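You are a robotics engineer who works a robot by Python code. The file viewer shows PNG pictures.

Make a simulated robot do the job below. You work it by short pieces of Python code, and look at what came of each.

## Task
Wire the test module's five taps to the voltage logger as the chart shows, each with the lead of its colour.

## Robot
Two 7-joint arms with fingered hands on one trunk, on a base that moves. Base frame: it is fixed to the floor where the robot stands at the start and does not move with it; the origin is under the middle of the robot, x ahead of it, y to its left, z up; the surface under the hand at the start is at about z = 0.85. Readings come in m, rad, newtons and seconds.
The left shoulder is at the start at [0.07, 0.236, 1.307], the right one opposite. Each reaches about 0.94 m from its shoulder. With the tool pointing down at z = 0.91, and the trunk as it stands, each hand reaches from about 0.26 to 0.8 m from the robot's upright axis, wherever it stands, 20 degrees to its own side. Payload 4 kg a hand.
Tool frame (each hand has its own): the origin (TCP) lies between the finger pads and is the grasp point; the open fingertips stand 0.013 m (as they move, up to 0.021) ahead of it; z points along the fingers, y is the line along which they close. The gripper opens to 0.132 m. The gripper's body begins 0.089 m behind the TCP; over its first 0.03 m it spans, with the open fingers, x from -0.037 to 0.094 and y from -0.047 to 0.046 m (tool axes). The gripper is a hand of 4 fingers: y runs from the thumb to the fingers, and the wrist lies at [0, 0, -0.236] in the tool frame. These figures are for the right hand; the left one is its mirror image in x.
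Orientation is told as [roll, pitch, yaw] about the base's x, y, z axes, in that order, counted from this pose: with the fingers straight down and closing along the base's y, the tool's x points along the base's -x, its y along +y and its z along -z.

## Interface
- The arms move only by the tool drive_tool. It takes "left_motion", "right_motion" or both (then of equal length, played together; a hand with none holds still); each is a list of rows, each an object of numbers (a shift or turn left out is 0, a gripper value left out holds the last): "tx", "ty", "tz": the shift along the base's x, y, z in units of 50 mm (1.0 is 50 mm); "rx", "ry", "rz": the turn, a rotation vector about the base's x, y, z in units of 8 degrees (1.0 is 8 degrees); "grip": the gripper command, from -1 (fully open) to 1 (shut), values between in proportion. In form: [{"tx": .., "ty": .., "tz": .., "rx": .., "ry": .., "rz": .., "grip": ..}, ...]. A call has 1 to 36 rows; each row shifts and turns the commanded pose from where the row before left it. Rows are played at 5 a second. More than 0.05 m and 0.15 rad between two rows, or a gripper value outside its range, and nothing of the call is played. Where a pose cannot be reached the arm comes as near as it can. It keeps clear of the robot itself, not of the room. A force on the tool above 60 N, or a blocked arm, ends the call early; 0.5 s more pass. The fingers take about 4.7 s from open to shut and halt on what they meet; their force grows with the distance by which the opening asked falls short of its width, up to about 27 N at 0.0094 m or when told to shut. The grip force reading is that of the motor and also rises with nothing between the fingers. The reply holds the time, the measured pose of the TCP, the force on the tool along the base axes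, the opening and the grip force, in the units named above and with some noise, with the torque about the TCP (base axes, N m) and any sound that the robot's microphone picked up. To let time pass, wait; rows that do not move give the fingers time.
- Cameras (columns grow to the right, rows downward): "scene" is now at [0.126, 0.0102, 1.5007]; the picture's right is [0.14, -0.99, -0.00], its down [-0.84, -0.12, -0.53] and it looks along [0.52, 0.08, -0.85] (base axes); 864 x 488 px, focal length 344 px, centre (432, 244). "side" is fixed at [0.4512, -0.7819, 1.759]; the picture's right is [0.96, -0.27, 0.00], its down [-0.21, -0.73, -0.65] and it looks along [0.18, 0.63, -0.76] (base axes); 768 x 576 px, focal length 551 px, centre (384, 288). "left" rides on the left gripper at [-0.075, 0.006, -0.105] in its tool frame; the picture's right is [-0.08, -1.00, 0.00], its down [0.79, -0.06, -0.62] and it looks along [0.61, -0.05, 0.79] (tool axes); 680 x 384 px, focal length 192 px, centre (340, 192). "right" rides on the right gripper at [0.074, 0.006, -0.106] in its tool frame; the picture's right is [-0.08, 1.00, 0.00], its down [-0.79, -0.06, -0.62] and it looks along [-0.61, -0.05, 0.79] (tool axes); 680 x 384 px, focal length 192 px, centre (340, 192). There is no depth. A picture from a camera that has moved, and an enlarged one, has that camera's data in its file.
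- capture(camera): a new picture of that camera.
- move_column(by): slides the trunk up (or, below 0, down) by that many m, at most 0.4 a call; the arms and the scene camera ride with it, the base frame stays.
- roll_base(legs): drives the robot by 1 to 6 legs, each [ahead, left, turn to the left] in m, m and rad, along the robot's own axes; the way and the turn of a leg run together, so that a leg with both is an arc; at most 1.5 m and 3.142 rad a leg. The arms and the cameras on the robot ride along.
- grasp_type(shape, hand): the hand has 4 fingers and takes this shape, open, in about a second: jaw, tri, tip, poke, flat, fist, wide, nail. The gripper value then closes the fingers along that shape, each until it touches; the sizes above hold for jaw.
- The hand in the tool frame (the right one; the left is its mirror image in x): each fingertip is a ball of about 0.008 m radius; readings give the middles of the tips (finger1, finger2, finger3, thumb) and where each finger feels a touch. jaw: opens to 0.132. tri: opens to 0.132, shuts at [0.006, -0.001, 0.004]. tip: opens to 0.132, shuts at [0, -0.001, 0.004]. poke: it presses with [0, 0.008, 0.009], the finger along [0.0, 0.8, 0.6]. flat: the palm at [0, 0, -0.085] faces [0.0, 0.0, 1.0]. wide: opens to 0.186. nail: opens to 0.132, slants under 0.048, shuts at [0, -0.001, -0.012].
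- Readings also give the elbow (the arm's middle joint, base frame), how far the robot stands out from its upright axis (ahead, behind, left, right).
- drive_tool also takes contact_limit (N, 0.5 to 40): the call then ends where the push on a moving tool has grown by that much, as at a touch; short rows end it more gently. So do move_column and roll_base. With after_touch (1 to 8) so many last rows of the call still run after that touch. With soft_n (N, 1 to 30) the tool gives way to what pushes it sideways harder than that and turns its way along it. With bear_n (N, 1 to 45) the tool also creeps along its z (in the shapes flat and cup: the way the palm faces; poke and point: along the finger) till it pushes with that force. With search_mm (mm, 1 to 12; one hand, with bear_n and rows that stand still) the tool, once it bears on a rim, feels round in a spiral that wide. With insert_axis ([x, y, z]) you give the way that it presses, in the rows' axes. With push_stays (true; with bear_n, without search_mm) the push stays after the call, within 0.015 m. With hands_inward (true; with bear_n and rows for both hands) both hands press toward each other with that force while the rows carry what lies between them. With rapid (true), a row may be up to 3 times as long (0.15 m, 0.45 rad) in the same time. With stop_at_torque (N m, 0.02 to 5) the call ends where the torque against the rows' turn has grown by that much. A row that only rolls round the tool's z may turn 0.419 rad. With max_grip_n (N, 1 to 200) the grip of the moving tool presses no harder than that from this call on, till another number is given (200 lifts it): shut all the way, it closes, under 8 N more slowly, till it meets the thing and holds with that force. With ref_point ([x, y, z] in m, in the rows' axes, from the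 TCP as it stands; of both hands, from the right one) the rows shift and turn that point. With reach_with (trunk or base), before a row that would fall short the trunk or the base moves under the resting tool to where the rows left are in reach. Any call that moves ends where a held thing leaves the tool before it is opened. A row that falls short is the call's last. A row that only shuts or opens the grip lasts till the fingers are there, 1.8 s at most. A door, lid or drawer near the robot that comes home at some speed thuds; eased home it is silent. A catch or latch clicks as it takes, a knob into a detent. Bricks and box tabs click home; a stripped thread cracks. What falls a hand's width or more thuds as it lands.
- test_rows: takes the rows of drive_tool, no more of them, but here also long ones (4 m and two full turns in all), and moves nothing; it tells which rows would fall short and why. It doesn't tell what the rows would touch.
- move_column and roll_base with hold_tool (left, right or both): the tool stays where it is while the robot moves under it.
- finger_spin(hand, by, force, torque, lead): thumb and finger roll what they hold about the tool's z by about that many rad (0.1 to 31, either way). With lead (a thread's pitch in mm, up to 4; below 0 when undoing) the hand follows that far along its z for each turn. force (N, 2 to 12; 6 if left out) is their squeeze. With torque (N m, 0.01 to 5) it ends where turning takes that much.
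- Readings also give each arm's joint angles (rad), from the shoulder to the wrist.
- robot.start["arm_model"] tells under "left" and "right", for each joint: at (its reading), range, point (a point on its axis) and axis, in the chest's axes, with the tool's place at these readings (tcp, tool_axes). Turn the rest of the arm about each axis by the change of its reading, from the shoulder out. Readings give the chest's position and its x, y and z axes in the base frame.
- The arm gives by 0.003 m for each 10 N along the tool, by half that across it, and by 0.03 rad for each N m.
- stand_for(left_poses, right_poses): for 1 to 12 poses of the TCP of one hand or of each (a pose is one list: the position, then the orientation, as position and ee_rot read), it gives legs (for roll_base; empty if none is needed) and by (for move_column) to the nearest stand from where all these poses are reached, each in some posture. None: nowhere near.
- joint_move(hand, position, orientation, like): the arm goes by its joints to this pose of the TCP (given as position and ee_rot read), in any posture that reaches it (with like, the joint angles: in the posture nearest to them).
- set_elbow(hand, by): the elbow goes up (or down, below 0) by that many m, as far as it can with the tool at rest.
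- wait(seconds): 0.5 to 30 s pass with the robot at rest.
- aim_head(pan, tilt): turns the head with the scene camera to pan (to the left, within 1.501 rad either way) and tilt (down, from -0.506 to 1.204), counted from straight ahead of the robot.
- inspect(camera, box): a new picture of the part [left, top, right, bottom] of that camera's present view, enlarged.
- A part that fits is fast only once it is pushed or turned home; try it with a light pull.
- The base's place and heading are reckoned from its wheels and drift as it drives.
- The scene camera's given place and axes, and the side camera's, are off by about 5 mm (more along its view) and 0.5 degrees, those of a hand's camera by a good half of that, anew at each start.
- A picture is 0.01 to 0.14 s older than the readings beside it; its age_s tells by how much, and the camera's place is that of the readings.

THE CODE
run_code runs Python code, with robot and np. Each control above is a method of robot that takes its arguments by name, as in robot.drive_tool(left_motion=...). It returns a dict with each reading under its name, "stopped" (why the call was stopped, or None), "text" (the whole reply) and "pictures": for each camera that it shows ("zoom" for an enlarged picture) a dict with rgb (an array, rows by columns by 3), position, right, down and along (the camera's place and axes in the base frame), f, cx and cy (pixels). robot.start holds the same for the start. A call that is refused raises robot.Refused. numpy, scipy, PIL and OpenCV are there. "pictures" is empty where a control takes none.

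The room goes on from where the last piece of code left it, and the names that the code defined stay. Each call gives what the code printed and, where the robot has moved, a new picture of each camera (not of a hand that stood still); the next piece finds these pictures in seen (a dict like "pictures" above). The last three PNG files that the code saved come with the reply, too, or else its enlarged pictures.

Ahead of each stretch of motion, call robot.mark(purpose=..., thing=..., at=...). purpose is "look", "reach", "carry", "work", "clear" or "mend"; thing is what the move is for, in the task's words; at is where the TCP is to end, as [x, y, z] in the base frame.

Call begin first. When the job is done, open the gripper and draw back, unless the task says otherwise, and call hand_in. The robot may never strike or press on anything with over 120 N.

Request:
begin()

```text
The code runs in /workdir/runs/start0.
time_s: 0.0
left_position: [0.5327, 0.173, 1.1354]
left_ee_rot: [0.0, 0.003, 0.001]
left_contact_force: [-0.4, -0.1, -0.5]
left_torque: [0.0, -0.01, 0.04]
left_gripper_width: 0.1318
left_finger_force: 0.1
left_shape: jaw
left_fingertips: [[-0.0228, 0.0734, 0.005], [-0.0001, 0.074, 0.0051], [0.0239, 0.0748, 0.0047], [-0.0001, -0.0754, 0.0039]]
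left_joint angles: [2.114, 0.557, -1.904, 1.742, -1.461, 0.44, -2.009]
left_elbow: [0.3393, 0.3921, 1.4595]
right_position: [0.5297, -0.1815, 1.1883]
right_ee_rot: [-0.001, -0.001, 0.0]
right_contact_force: [1.0, -0.2, -0.1]
right_torque: [-0.03, 0.01, 0.0]
right_gripper_width: 0.1316
right_finger_force: 0.1
right_shape: jaw
right_fingertips: [[0.0228, 0.0737, 0.0044], [-0.0001, 0.0738, 0.0048], [-0.0235, 0.0743, 0.0045], [-0.0001, -0.0751, 0.0031]]
right_joint angles: [2.271, 0.532, -1.988, 1.712, -1.461, 0.578, 1.086]
right_elbow: [0.3202, -0.3885, 1.4972]
trunk travel left (down, up): [-0.787, 0.153]
robot x, y, heading: [-0.0018, 0.0016, 0.003]
stands out: [0.633, 0.288, 0.47, 0.466]
chest position: [0.0055, -0.0005, 1.3072]
chest axes: [[1.0, 0.0, -0.0038], [0.0, 1.0, 0.0], [0.0038, 0.0, 1.0]]
head pan, tilt: [0.143, 1.009]
at 0 s; pictures: scene, right, left, side
```

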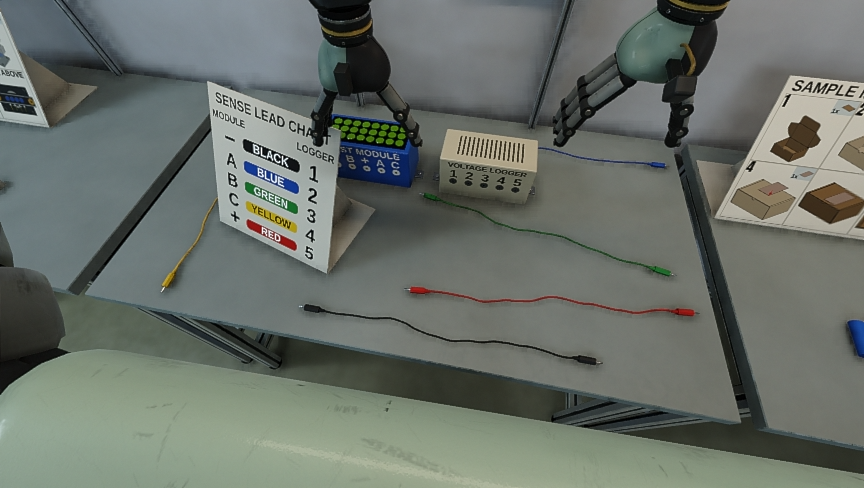

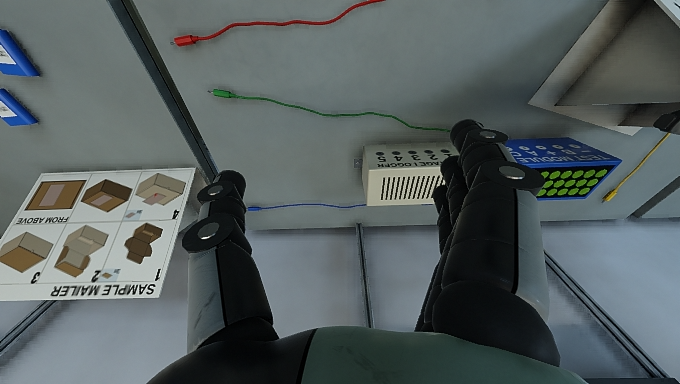

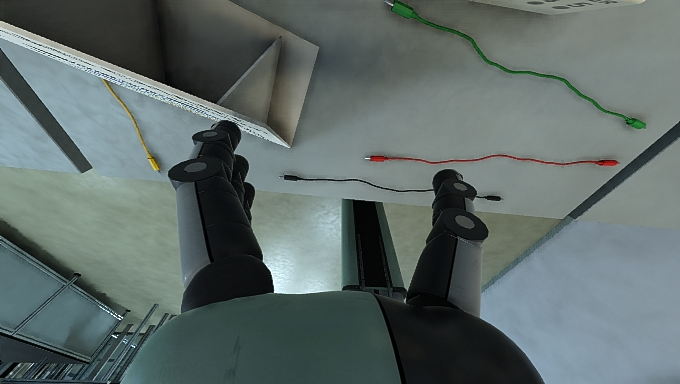

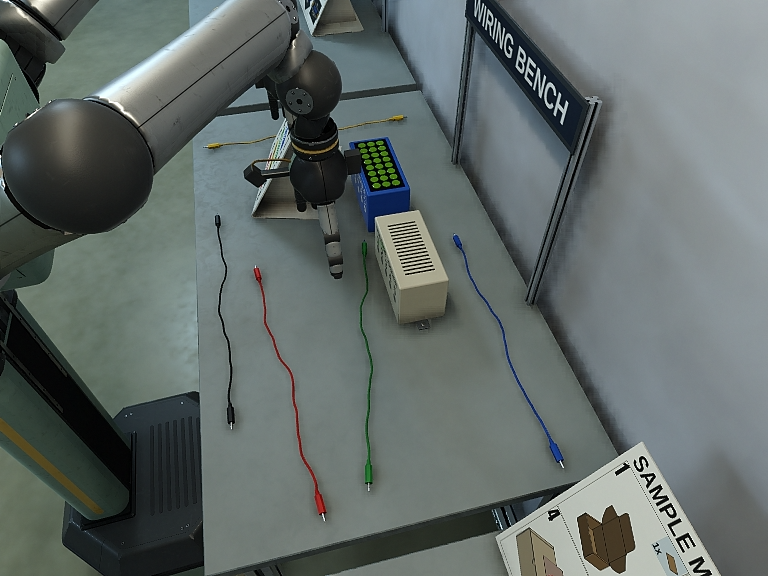

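```python
print(robot.start.keys())
print(robot.start['text'][:500])
print({k:(v if k!='rgb' else v.shape) for k,v in robot.start['pictures']['scene'].items()})
print(robot.start['arm_model'])
from PIL import Image
def zoom(cam,box,name=None):
    r=robot.inspect(camera=cam,box=box)
    p=r['pictures']['zoom']
    if name: Image.fromarray(p['rgb']).save(name)
    return p
z1=zoom('scene',[320,100,560,220],'z1.png')
z2=zoom('scene',[190,70,390,290],'z2.png')
z3=zoom('side',[330,120,490,340],'z3.png')
print({k:(v if k!='rgb' else v.shape) for k,v in z1.items()})
```

```text
dict_keys(['stopped', 'text', 'time_s', 'left_position', 'left_ee_rot', 'left_contact_force', 'left_torque', 'left_gripper_width', 'left_finger_force', 'left_shape', 'left_fingertips', 'left_joint angles', 'left_elbow', 'right_position', 'right_ee_rot', 'right_contact_force', 'right_torque', 'right_gripper_width', 'right_finger_force', 'right_shape', 'right_fingertips', 'right_joint angles', 'right_elbow', 'trunk travel left (down, up)', 'robot x, y, heading', 'stands out', 'chest position', 'chest axes', 'head pan, tilt', 'pictures', 'arm_model'])
time_s: 0.0
left_position: [0.5327, 0.173, 1.1354]
left_ee_rot: [0.0, 0.003, 0.001]
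left_contact_force: [-0.4, -0.1, -0.5]
left_torque: [0.0, -0.01, 0.04]
left_gripper_width: 0.1318
left_finger_force: 0.1
left_shape: jaw
left_fingertips: [[-0.0228, 0.0734, 0.005], [-0.0001, 0.074, 0.0051], [0.0239, 0.0748, 0.0047], [-0.0001, -0.0754, 0.0039]]
left_joint angles: [2.114, 0.557, -1.904, 1.742, -1.461, 0.44, -2.009]
left_elbow: [0.3393, 0.3921, 1.4595]
right_position: [0.5297, -0.1815, 1.1883]
right
{'position': array([0.126 , 0.0102, 1.5007]), 'right': array([ 1.420e-01, -9.899e-01, -5.000e-04]), 'down': array([-0.8398, -0.1202, -0.5294]), 'along': array([ 0.524 ,  0.0756, -0.8484]), 'f': 343.7, 'cx': 432.0, 'cy': 244.0, 'age_s': 0.035, 'rgb': (488, 864, 3)}
{'left': {'at': [2.11307, 0.55606, -1.90485, 1.74201, -1.46119, 0.43965, -2.00818], 'range': [[-1.15192, 2.96706], [-0.40143, 2.56563], [-2.56563, 2.56563], [0.03491, 2.51327], [-1.46608, 1.46608], [-2.00713, 2.00713], [-3.00197, 3.00197]], 'point': [[0.065, 0.1622, 0.0005], [0.065, 0.2355, 0.0005], [0.1406, 0.2905, 0.0465], [0.3358, 0.3936, 0.1531], [0.4915, 0.1589, 0.1397], [0.5222, 0.1731, 0.0689], [0.5226, 0.1731, 0.0139]], 'axis': [[0.0, -1.0, 0.0], [-0.5193, 0.0, 0.8546], [-0.7258, -0.5278, -0.4411], [0.3427, 0.2785, -0.8972], [-0.8169, -0.3834, -0.431], [-0.4238, 0.9058, -0.0025], [-0.0066, -0.0003, 1.0]], 'slides': [False, False, False, False, False, False, False], 'tcp': [0.5238, 0.1732, -0.1675], 'tool_axes': [[-1.0, -0.0002, -0.0066], [-0.0002, 1.0, 0.0003], [0.0066, 0.0003, -1.0]]}, 'right': {'at': [2.27102, 0.5318, -1.9888, 1.71252, -1.46119, 0.57753, 1.08612], 'range': [[-1.15192, 2.96706], [-0.40143, 2.56563], [-2.56563, 2.56563], [0.03491, 2.51327], [-1.46608, 1.46608], [-2.00713, 2.00713], [-3.00197, 3.00197]], 'point': [[0.065, -0.1623, 0.0005], [0.065, -0.2356, 0.0005], [0.1335, -0.2884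, 0.0587], [0.3126, -0.387, 0.194], [0.4806, -0.1607, 0.1866], [0.5189, -0.1807, 0.1211], [0.5193, -0.1807, 0.0661]], 'axis': [[0.0, -1.0, 0.0], [0.6473, 0.0, -0.7622], [0.657, -0.5071, 0.5579], [-0.4347, 0.3498, 0.8299], [0.7374, -0.3908, 0.551], [0.4664, 0.8846, 0.0032], [0.0068, 0.0, -1.0]], 'slides': [False, False, False, False, False, False, False], 'tcp': [0.5205, -0.1807, -0.1152], 'tool_axes': [[-1.0, 0.0005, -0.0068], [0.0005, 1.0, 0.0], [0.0068, 0.0, -1.0]]}}
{'position': array([0.126 , 0.0102, 1.5007]), 'right': array([ 1.420e-01, -9.899e-01, -5.000e-04]), 'down': array([-0.8398, -0.1202, -0.5294]), 'along': array([ 0.524 ,  0.0756, -0.8484]), 'f': 1237.5, 'cx': 403.2, 'cy': 546.4, 'age_s': 0.035, 'rgb': (488, 864, 3)}
at 0 s; pictures: z1.png, z2.png, z3.png
```

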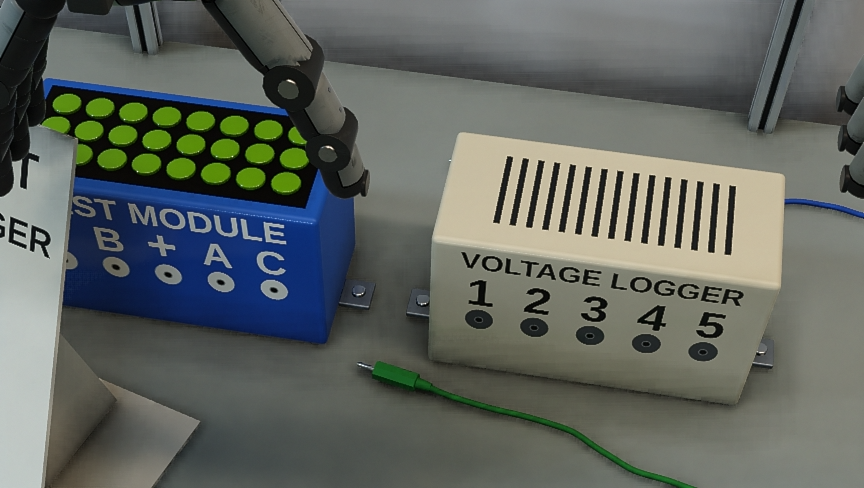

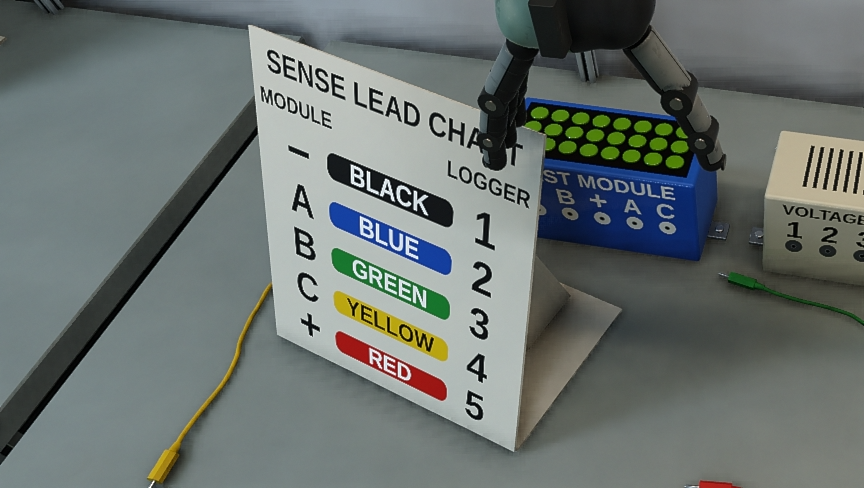

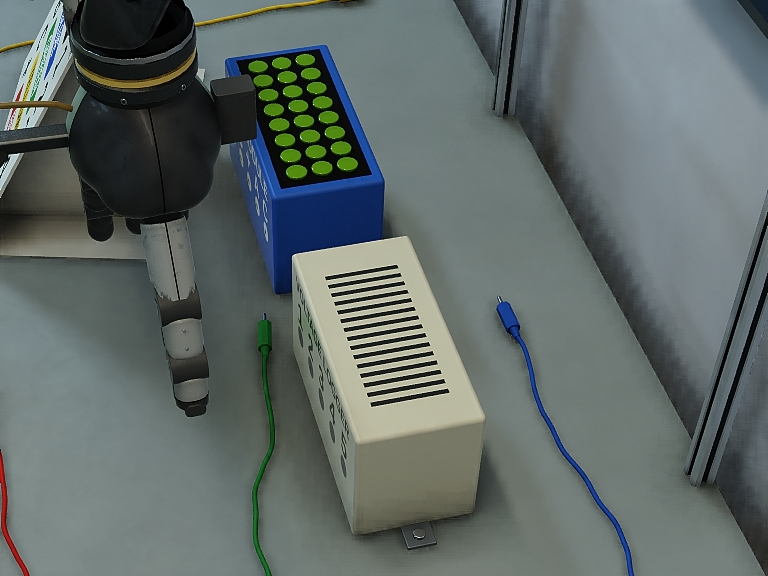

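```python
za=zoom('scene',[395,270,455,304],'z1.png')
zb=zoom('side',[290,470,390,545],'z2.png')
zc=zoom('right',[480,110,660,212],'z3.png')
for z in (za,zb,zc): print({k:(v if k!='rgb' else v.shape) for k,v in z.items()})
```

```text
{'position': array([0.126 , 0.0102, 1.5007]), 'right': array([ 1.420e-01, -9.899e-01, -5.000e-04]), 'down': array([-0.8398, -0.1202, -0.5294]), 'along': array([ 0.524 ,  0.0756, -0.8484]), 'f': 4933.7, 'cx': 532.5, 'cy': -373.2, 'age_s': 0.035, 'rgb': (488, 864, 3)}
{'position': array([ 0.4512, -0.7819,  1.759 ]), 'right': array([ 0.9619, -0.2734,  0.    ]), 'down': array([-0.2073, -0.7291, -0.6523]), 'along': array([ 0.1783,  0.6274, -0.758 ]), 'f': 4231.8, 'cx': 721.9, 'cy': -1397.8, 'age_s': 0.037, 'rgb': (576, 768, 3)}
{'position': array([ 0.4555, -0.1738,  1.2928]), 'right': array([ 7.640e-02,  9.971e-01, -3.000e-04]), 'down': array([ 0.786 , -0.06  ,  0.6153]), 'along': array([ 0.6134, -0.0473, -0.7883]), 'f': 721.7, 'cx': -525.9, 'cy': 308.7, 'age_s': 0.02, 'rgb': (384, 680, 3)}
at 0 s; pictures: z1.png, z2.png, z3.png
```

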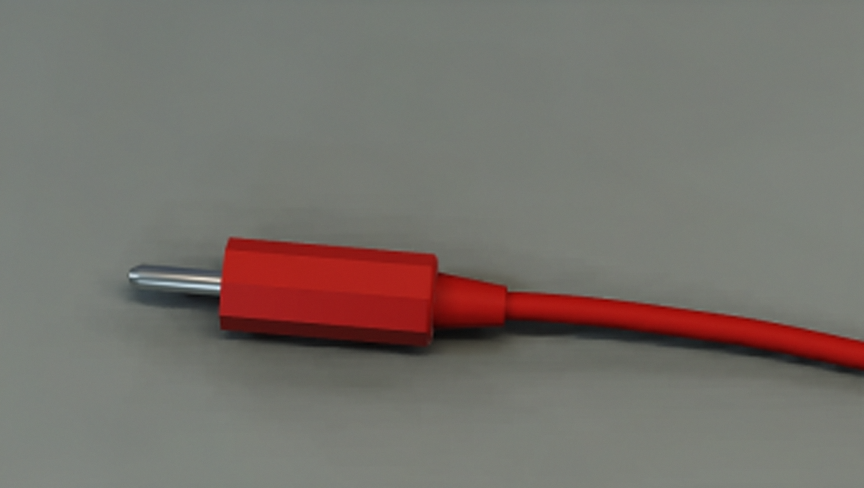

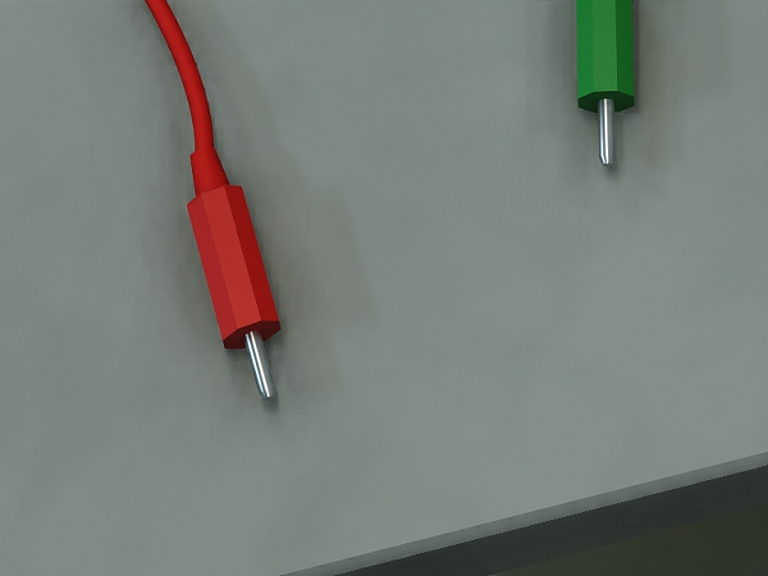

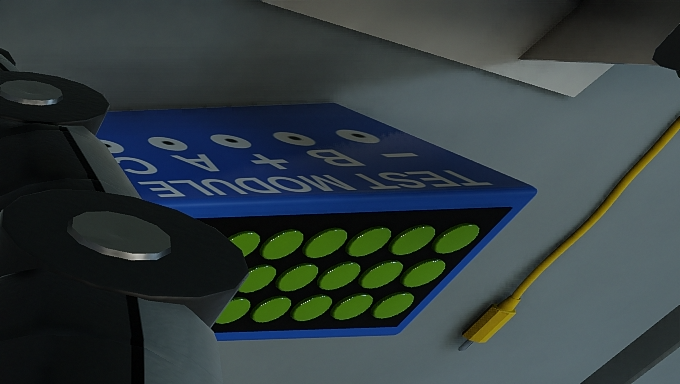

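```python
import cv2
from PIL import ImageDraw
from scipy.spatial.transform import Rotation as Rot
np.set_printoptions(precision=4,suppress=True,linewidth=150)
def ray(p,u,v):
    d=np.array(p['along'])+np.array(p['right'])*(u-p['cx'])/p['f']+np.array(p['down'])*(v-p['cy'])/p['f']
    return np.array(p['position'],float),d/np.linalg.norm(d)
def onz(p,u,v,z):
    o,d=ray(p,u,v); return o+d*(z-o[2])/d[2]
def proj(p,X):
    d=np.array(X)-p['position']; z=d@p['along']
    return np.array([p['cx']+p['f']*(d@p['right'])/z,p['cy']+p['f']*(d@p['down'])/z])
def tri(obs):
    A=np.zeros((3,3));b=np.zeros(3);R=[]
    for p,u,v in obs:
        o,d=ray(p,u,v);M=np.eye(3)-np.outer(d,d);A+=M;b+=M@o;R.append((M,o))
    X=np.linalg.solve(A,b)
    return X,[float(np.linalg.norm(M@(X-o))) for M,o in R]
S0=robot.start['pictures']['scene'];D0=robot.start['pictures']['side'];R0=robot.start['pictures']['right'];L0=robot.start['pictures']['left']
ends={'blackL':((311,309),(218,220)),'blackR':((588,360),(231,415)),'redL':((418,290),(257,273)),'redR':((685,312),(320,504)),
'greenL':((430,197),(365,248)),'greenR':((662,272),(368,474)),'blueR':((657,165),(556,453)),'yelN':((168,281),(213,146))}
P0={}
for k,(a,b) in ends.items():
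    X,r=tri([(S0,*a),(D0,*b)]);P0[k]=X;print(k,X,r,onz(S0,*a,0.857),onz(D0,*b,0.857))
print('blueL',onz(D0,457,241,0.857),'yelF',onz(D0,397,119,0.857),onz(R0,610,196,0.857))
def montage(ps,name,cols=4,size=(432,244)):
    rows=(len(ps)+cols-1)//cols
    im=Image.new('RGB',(cols*size[0],rows*size[1]))
    for i,p in enumerate(ps): im.paste(Image.fromarray(p['rgb']).resize(size),((i%cols)*size[0],(i//cols)*size[1]))
    im.save(name)
ZS={};ZD={}
for k,(a,b) in ends.items():
    ZS[k]=zoom('scene',[a[0]-36,a[1]-20,a[0]+36,a[1]+20])
    ZD[k]=zoom('side',[b[0]-40,b[1]-30,b[0]+40,b[1]+30])
for k,b in {'blueL':(457,241),'yelF':(397,119)}.items(): ZD[k]=zoom('side',[b[0]-40,b[1]-30,b[0]+40,b[1]+30])
montage(list(ZS.values()),'z1.png',3); montage(list(ZD.values()),'z2.png',4,(384,288))
```

```text
blackL [0.338  0.2807 0.8598] [0.0011361636209402727, 0.0011361636209402612] [0.3399 0.2826 0.857 ] [0.3368 0.2829 0.857 ]
blackR [ 0.3163 -0.2498  0.8568] [0.0009038671720853112, 0.0009038671720853691] [ 0.3171 -0.2494  0.857 ] [ 0.3156 -0.2504  0.857 ]
redL [0.4064 0.0789 0.8629] [0.0011865219187161432, 0.0011865219187161252] [0.4102 0.0801 0.857 ] [0.4052 0.0836 0.857 ]
redR [ 0.4387 -0.4486  0.8547] [0.0006249032964803484, 0.0006249032964804807] [ 0.4381 -0.4467  0.857 ] [ 0.4381 -0.4497  0.857 ]
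greenL [0.6538 0.0912 0.8591] [0.0002859510720799507, 0.0002859510720799201] [0.6552 0.0913 0.857 ] [0.6545 0.0936 0.857 ]
greenR [ 0.5253 -0.4221  0.8544] [0.0002724099362154803, 0.00027240993621533034] [ 0.5234 -0.4204  0.857 ] [ 0.5253 -0.423   0.857 ]
blueR [ 0.8467 -0.4745  0.8538] [9.84964578301573e-06, 9.84964578327248e-06] [ 0.8431 -0.4721  0.857 ] [ 0.8453 -0.4756  0.857 ]
yelN [0.3515 0.5848 0.8658] [0.002612864140106876, 0.0026128641401067633] [0.3568 0.5956 0.857 ] [0.3491 0.5945 0.857 ]
blueL [0.8666 0.0572 0.857 ] yelF [0.8789 0.5835 0.857 ] [0.8697 0.5877 0.857 ]
at 0 s; pictures: z1.png, z2.png
```

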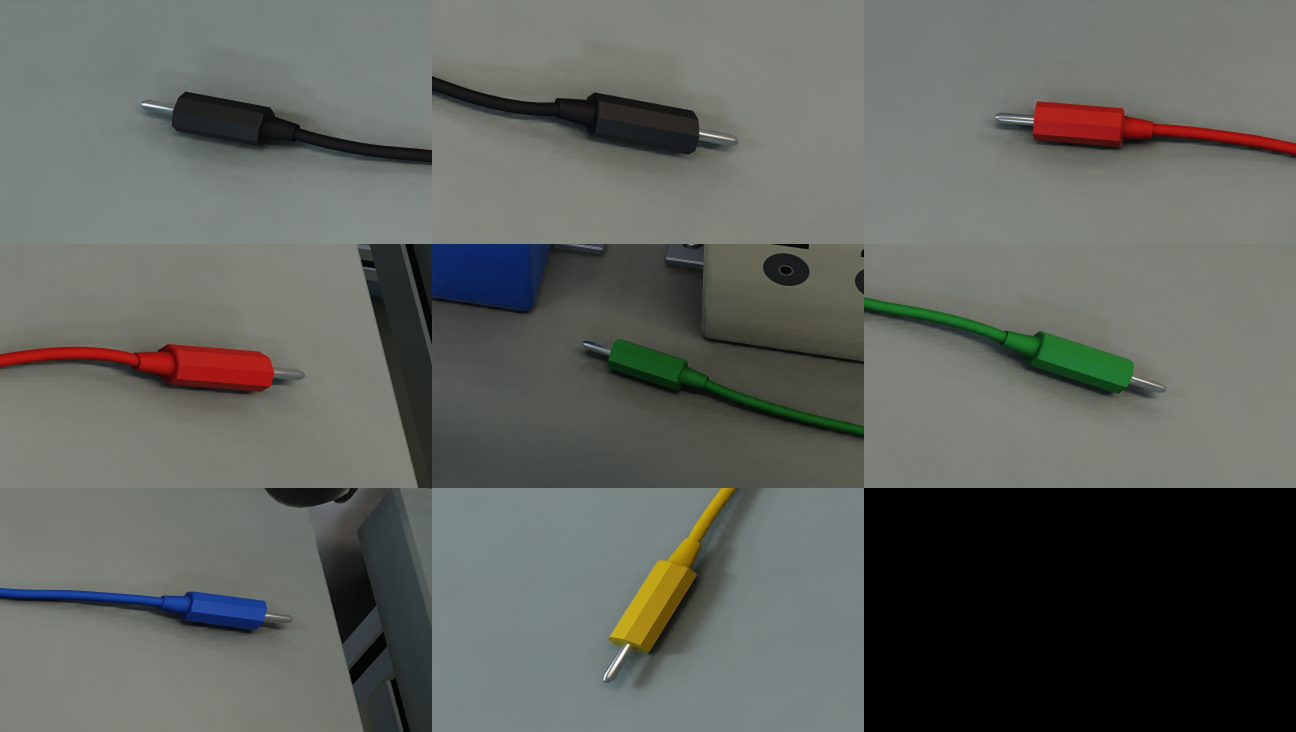

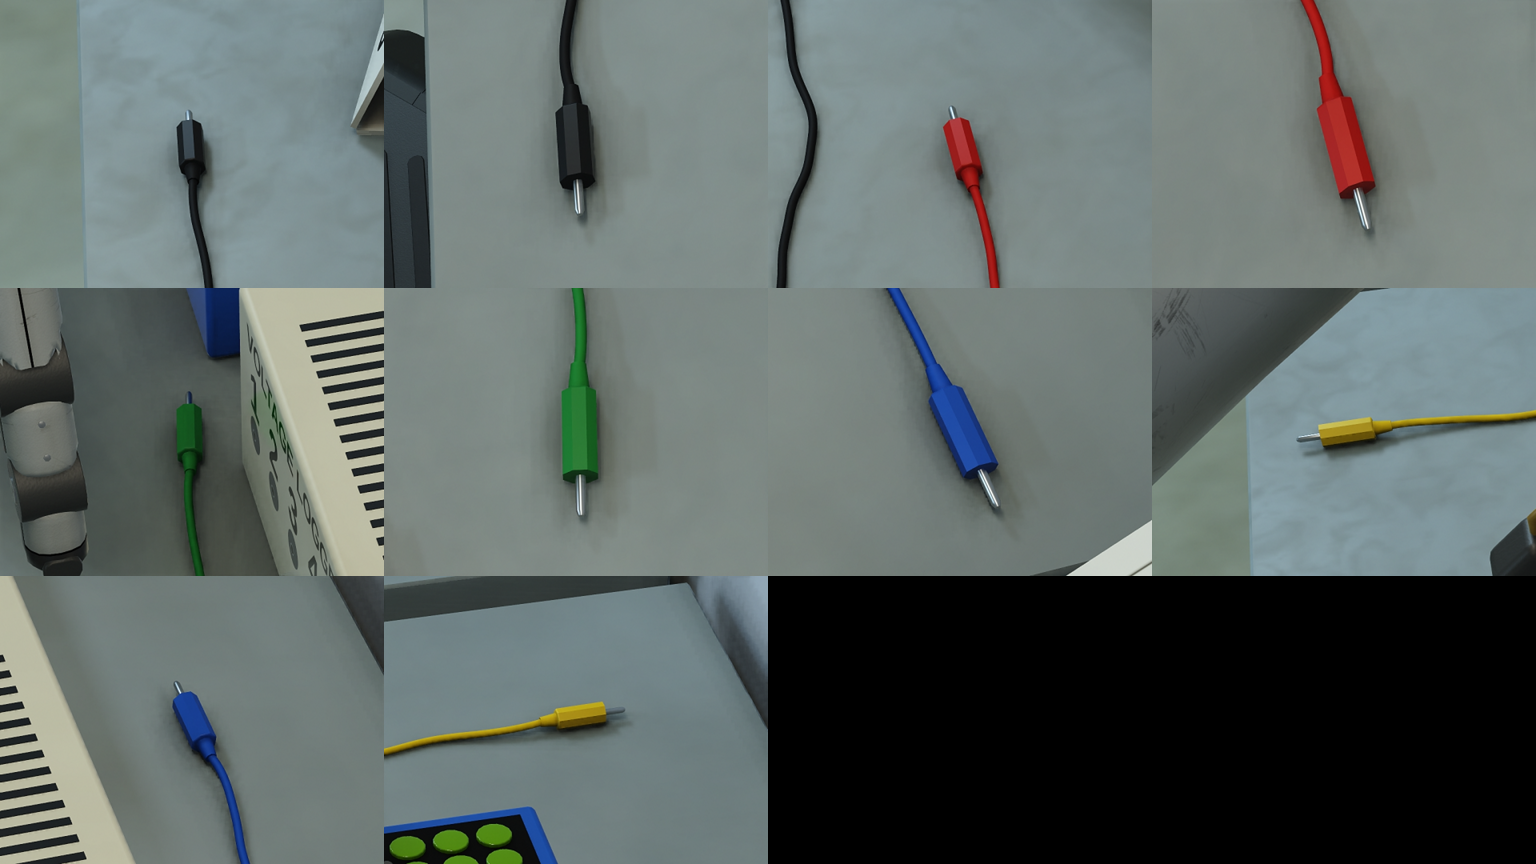

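```python
zl=zoom('scene',[432,150,540,211],'z1.png')
zm=zoom('scene',[325,140,433,201],'z2.png')
zs=zoom('side',[340,205,500,335],'z3.png')
for z in (zl,zm,zs): print(z['f'],z['cx'],z['cy'],z['rgb'].shape)
```

```text
2749.9 0.0 752.0 (488, 864, 3)
2749.9 856.0 832.0 (488, 864, 3)
2441.4 224.5 367.8 (576, 768, 3)
at 0 s; pictures: z1.png, z2.png, z3.png
```

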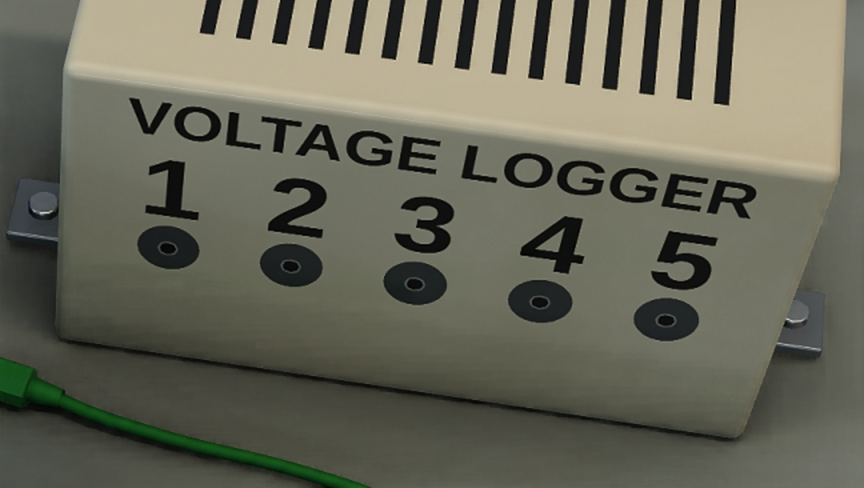

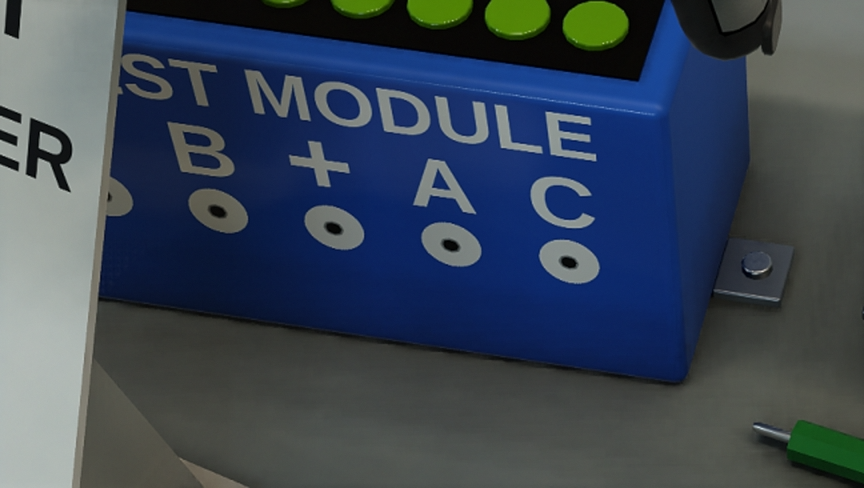

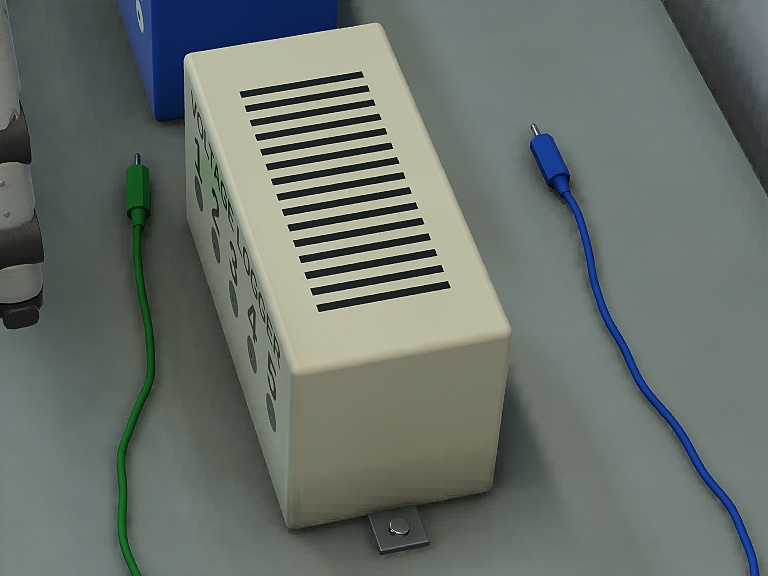

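```python
lg_s=[(168,247.5),(291,266),(414.5,284),(539.5,302),(665.5,320)]
lg_d=[(198.5,193),(215.5,245),(233.5,299),(252,355),(271,413)]
LG=[]
for a,b in zip(lg_s,lg_d):
    X,r=tri([(zl,*a),(zs,*b)]);LG.append(X);print(X,r)
print('logger top corners',tri([(zl,67,68),(zs,186,56)]),tri([(zl,838,178),(zs,293,373)]))
print('logger bottom',tri([(zl,738,437),(zs,289,528)]))
print('screw',tri([(zl,796,311),(zs,399,525)]))
print('module bottom',tri([(zm,683,381),(zs,158,121)]))
zs2=zoom('side',[335,130,445,235],'z1.png')
zs3=zoom('side',[235,110,395,230],'z2.png')
def topview(p,z=0.852,x0=0.2,x1=1.05,y0=-0.6,y1=0.8,s=900):
    W=int((y1-y0)*s);H=int((x1-x0)*s)
    yy,xx=np.meshgrid(y1-np.arange(W)/s,x1-np.arange(H)/s)
    d=np.stack([xx,yy,np.full_like(xx,z)],-1)-p['position']
    zz=d@p['along']
    u=p['cx']+p['f']*(d@p['right'])/zz-0.5;v=p['cy']+p['f']*(d@p['down'])/zz-0.5
    im=cv2.remap(p['rgb'],u.astype(np.float32),v.astype(np.float32),cv2.INTER_LINEAR)
    for x in np.arange(np.ceil(x0*10)/10,x1,0.1):
        r=int((x1-x)*s);cv2.line(im,(0,r),(W,r),(255,255,255),1);cv2.putText(im,'%.1f'%x,(2,r-2),0,0.4,(255,255,0))
    for y in np.arange(np.ceil(y0*10)/10,y1,0.1):
        c=int((y1-y)*s);cv2.line(im,(c,0),(c,H),(255,255,255),1);cv2.putText(im,'%.1f'%y,(c+2,12),0,0.4,(255,255,0))
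    return im
Image.fromarray(np.vstack([topview(S0,s=700),topview(D0,s=700)])).save('z3.png')
```

```text
[0.6715 0.0396 0.9033] [0.0004043010492687655, 0.0004043010492686753]
[0.6701 0.0038 0.9027] [0.000353032358174608, 0.00035303235817455493]
[ 0.669  -0.0319  0.902 ] [0.00036540122750369113, 0.0003654012275036161]
[ 0.6677 -0.0678  0.9015] [0.0003660058048428464, 0.000366005804842731]
[ 0.6662 -0.1036  0.9012] [0.0003654201213517016, 0.0003654201213515802]
logger top corners (array([0.6745, 0.0706, 0.9661]), [0.0005833501920193265, 0.0005833501920193682]) (array([ 0.6653, -0.1356,  0.9649]), [0.00016601585403727676, 0.00016601585403721477])
logger bottom (array([ 0.6663, -0.1347,  0.8537]), [0.00024377433992745293, 0.00024377433992727132])
screw (array([ 0.7141, -0.1509,  0.859 ]), [2.5169693292629495e-05, 2.5169693292668225e-05])
module bottom (array([0.6775, 0.1431, 0.8563]), [0.0007398139239010905, 0.0007398139239009993])
at 0 s; pictures: z1.png, z2.png, z3.png
```

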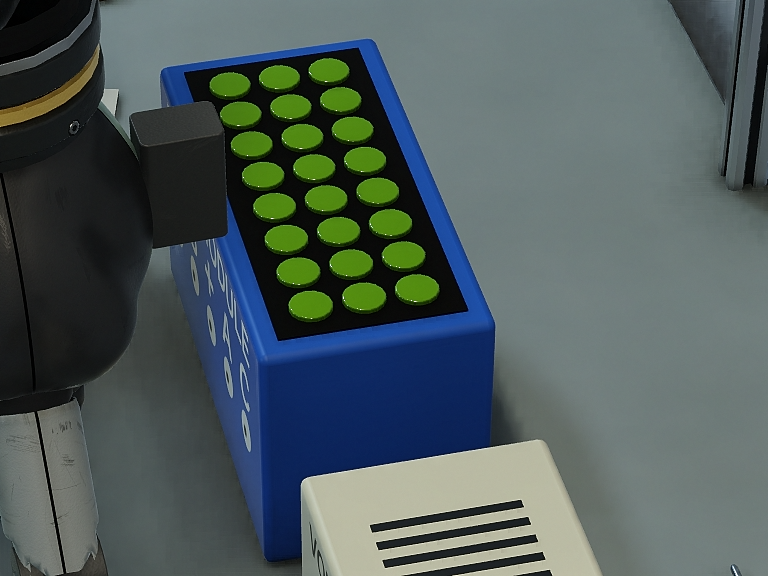

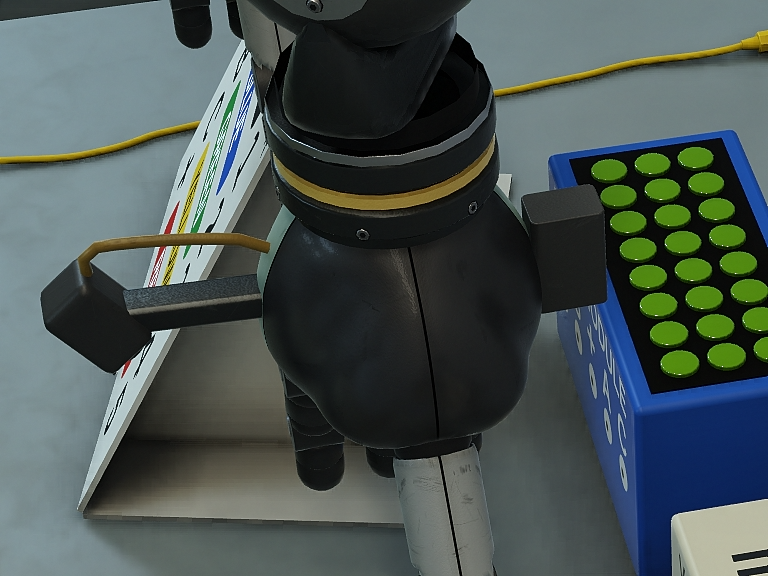

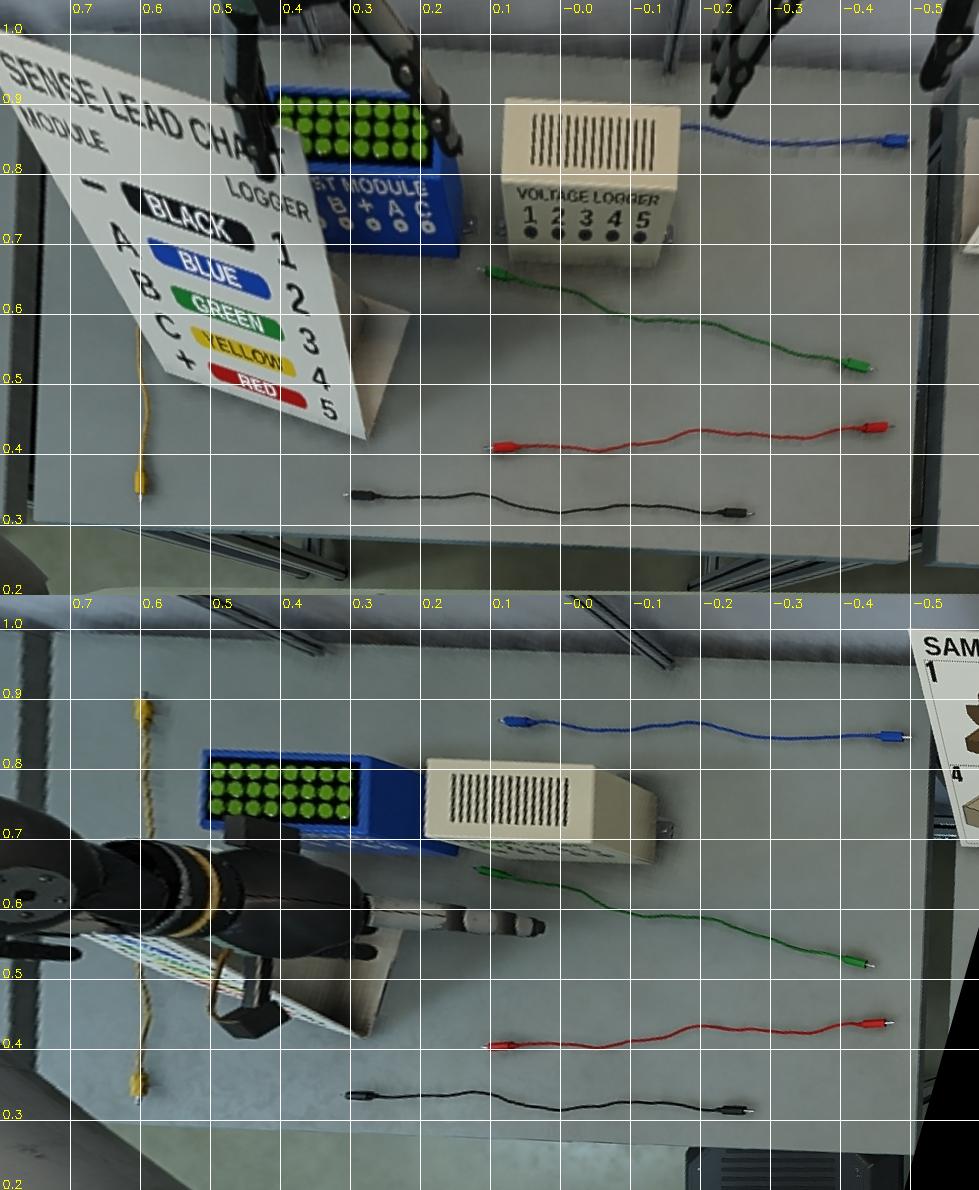

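```python
md_s=[(218,211.5),(333.5,228),(451,245),(569,262)]
md_d=[(194,273),(211,325),(229,378),(246.5,431)]
MD=[]
for a,b in zip(md_s,md_d):
    X,r=tri([(zm,*a),(zs2,*b)]);MD.append(X);print(X,r)
print('chart BR',onz(z2,515,451,0.855),onz(zs3,82,517,0.855),'BL',onz(z2,277,335,0.855),'plate',onz(z2,622,310,0.857),onz(zs3,512,175,0.857),onz(zc,575,96,0.857))
robot.mark(purpose='reach',thing='black lead',at=[0.338,0.28,0.86])
r=robot.grasp_type(shape='tip',hand='right')
print(r['text'])
zs4=zoom('side',[235,70,395,190],'z2.png')
```

```text
[0.6803 0.2808 0.9065] [0.0004396757775822176, 0.00043967577758215334]
[0.6794 0.2456 0.9052] [0.0008246191081659236, 0.0008246191081656857]
[0.6785 0.21   0.9042] [0.0009038974631874227, 0.0009038974631877195]
[0.677  0.1743 0.9041] [0.0007687485443728112, 0.0007687485443726881]
chart BR [0.4218 0.2751 0.855 ] [0.417  0.2709 0.855 ] BL [0.5174 0.5615 0.855 ] plate [0.5989 0.2124 0.857 ] [0.692  0.4948 0.857 ] [0.6793 0.4962 0.857 ]
time_s: 0.9
left_position: [0.5331, 0.1728, 1.1357]
left_ee_rot: [0.0, 0.003, 0.001]
left_contact_force: [-0.2, -0.2, -0.3]
left_torque: [0.01, -0.03, 0.02]
left_gripper_width: 0.1318
left_finger_force: 0.1
left_shape: jaw
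left_fingertips: [[-0.0228, 0.0734, 0.005], [-0.0001, 0.074, 0.0051], [0.0239, 0.0748, 0.0047], [-0.0001, -0.0754, 0.0039]]
left_joint angles: [2.114, 0.555, -1.906, 1.738, -1.463, 0.442, -2.011]
left_elbow: [0.3452, 0.3913, 1.4612]
right_position: [0.5301, -0.1816, 1.1886]
right_ee_rot: [-0.001, 0.001, 0.0]
right_contact_force: [-0.8, -0.3, -0.6]
right_torque: [-0.01, 0.0, 0.0]
right_gripper_width: 0.1317
right_finger_force: 0.1
right_shape: tip
right_fingertips: [[0.0224, 0.101, -0.0099], [-0.0001, 0.0738, 0.0048], [-0.0224, 0.1013, -0.0099], [0.0001, -0.0759, 0.0039]]
right_joint angles: [2.271, 0.531, -1.99, 1.709, -1.463, 0.579, 1.084]
right_elbow: [0.3182, -0.3852, 1.5022]
trunk travel left (down, up): [-0.787, 0.153]
robot x, y, heading: [-0.0018, 0.0016, 0.003]
stands out: [0.633, 0.288, 0.47, 0.465]
chest position: [0.0055, -0.0005, 1.3072]
chest axes: [[1.0, 0.0, -0.0038], [0.0, 1.0, 0.0], [0.0038, 0.0, 1.0]]
head pan, tilt: [0.143, 1.009]
at 1 s; pictures: scene, side, z2.png
```

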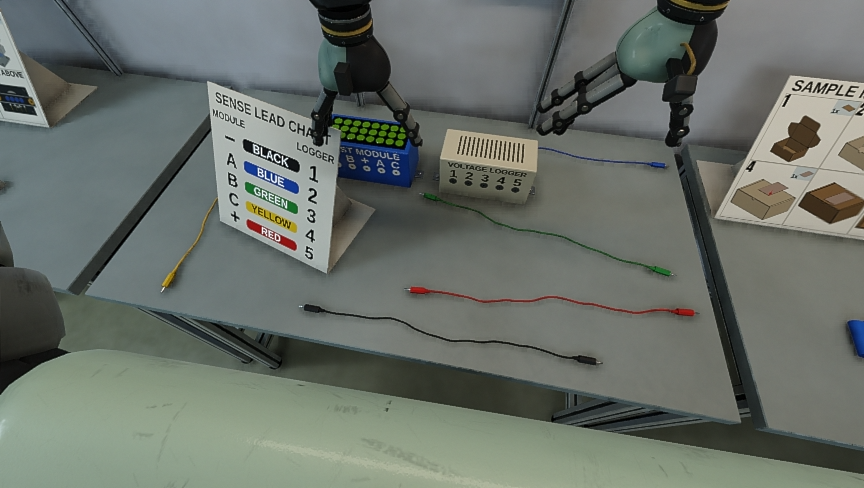

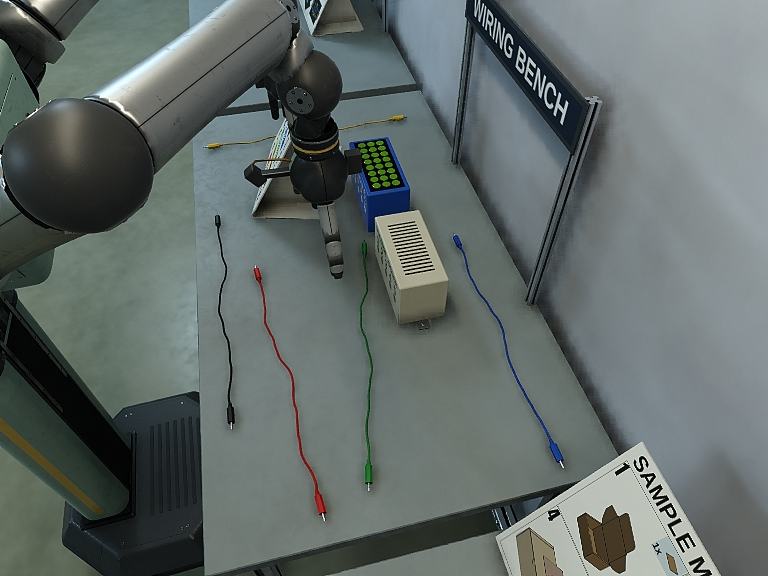

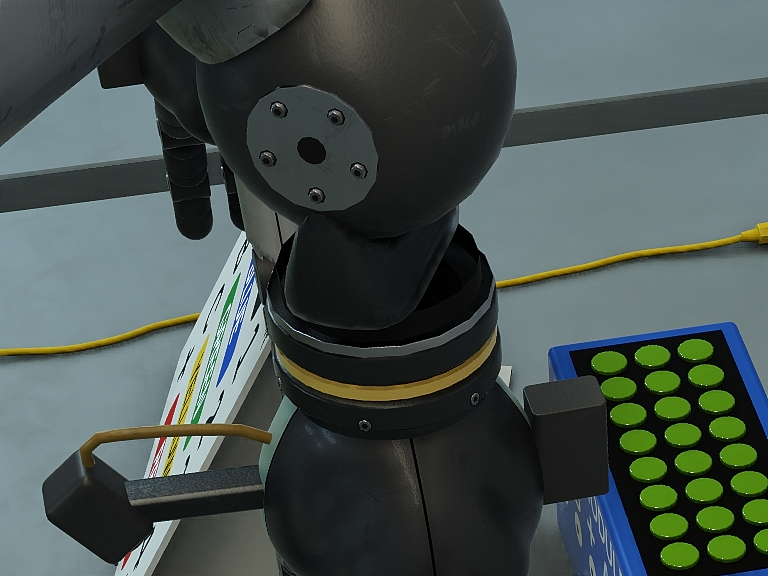

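```python
zh=zoom('scene',[510,20,740,150],'z1.png')
zl2=zoom('left',[0,0,340,192],'z2.png')
zr2=zoom('right',[400,0,680,158],'z3.png')
BR=np.array([0.4195,0.272,0.855]);BL=np.array([0.515,0.557,0.855])
e=(BL-BR)/np.linalg.norm(BL-BR);nb=np.array([e[1],-e[0],0]);print(e,nb,np.linalg.norm(BL-BR))
def onplane(p,u,v,X0,n):
    o,d=ray(p,u,v);return o+d*((X0-o)@n)/(d@n)
TR=onplane(z2,544,134,np.array([0.4218,0.2751,0.855]),e);TL=onplane(z2,249,26,np.array([0.5174,0.5615,0.855]),e);print(TR,TL,(TR-BR)@nb,(TL-BL)@nb)
```

```text
[0.3177 0.9482 0.    ] [ 0.9482 -0.3177  0.    ] 0.30057486588202953
[0.564  0.2275 1.1146] [0.6608 0.5134 1.1142] 0.15113412579432187 0.152109216696685
at 1 s; pictures: z1.png, z2.png, z3.png
```

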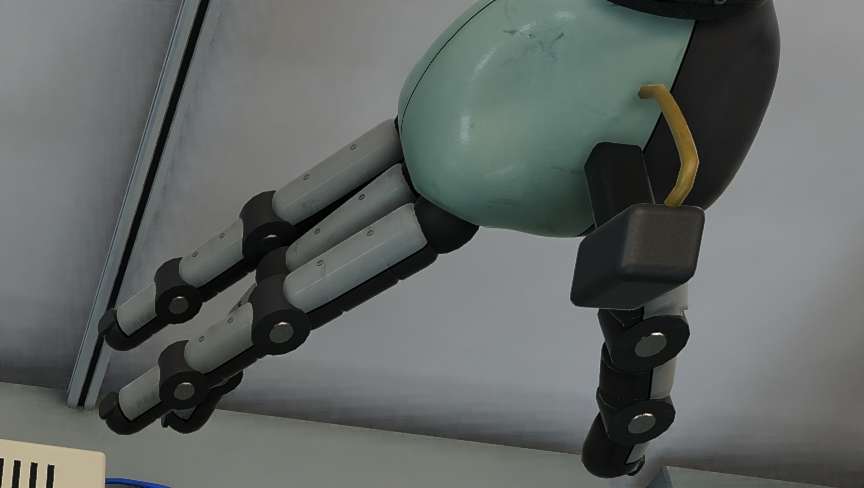

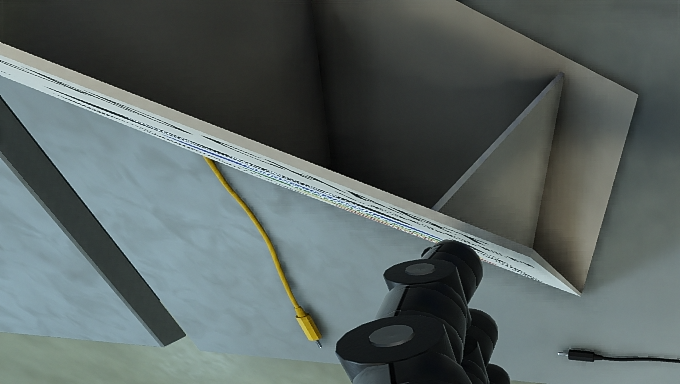

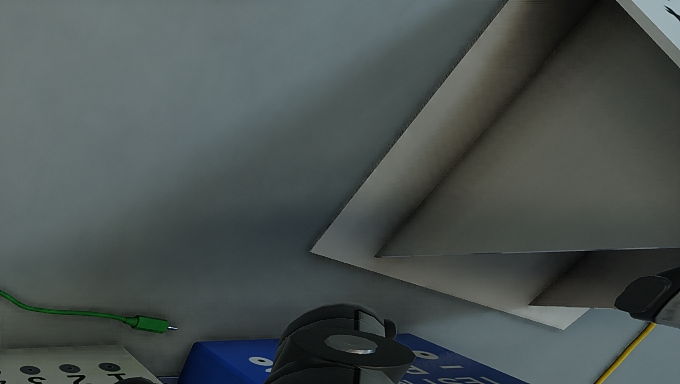

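```python
G,r=tri([(z2,570,297),(zl2,562,74),(zr2,375,257)]);print('gusset tip',G,r,(G-BR)@e,(G-BR)@nb)
print('plate corner',tri([(z2,622,310),(zl2,638,95),(zr2,310,251)]))
print('BR',tri([(z2,515,451),(zl2,582,296),(zs3,80,514)]))
for p,u,v in [(z2,538,257),(zl2,440,210),(zr2,670,249)]:
    X=onplane(p,u,v,G,e);print(X,(X-BR)@nb,X[2]-0.855)
print('gusset2',onz(zr2,528,305,0.857),(onz(zr2,528,305,0.857)-BR)@e)
# chart top edge from left cam
for u,v in [(0,42),(440,212)]:
    print(onz(zl2,u,v,1.112))
zh2=zoom('side',[225,30,385,290],'z1.png')
zh3=zoom('scene',[260,0,470,160],'z2.png')
zl3=zoom('left',[0,0,680,384],'z3.png')
print(zh2['f'],zh2['cx'],zh2['cy'])
```

```text
gusset tip [0.6013 0.27   0.862 ] [0.0026454368149802406, 0.0034024500847867553, 0.005690686970342704] 0.05589082192885052 0.17301273251675403
plate corner (array([0.5926, 0.2119, 0.8609]), [0.002966182240528863, 0.003629579869215444, 0.006100779288603178])
BR (array([0.4184, 0.2719, 0.8579]), [0.0024717467702491504, 0.0009659421873765434, 0.0023300812260856874])
[0.5812 0.2768 0.95  ] 0.15180164589908451 0.09503145215217879
[0.5519 0.2866 1.051 ] 0.12088233226423213 0.19595907618995723
[0.5567 0.285  1.0072] 0.126017843045284 0.15223338367812866
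gusset2 [0.6521 0.4424 0.857 ] 0.23542093625365815
[0.6013 0.3489 1.112 ]
[0.5689 0.2521 1.112 ]
1220.7 559.0 571.6
at 1 s; pictures: z1.png, z2.png, z3.png
```

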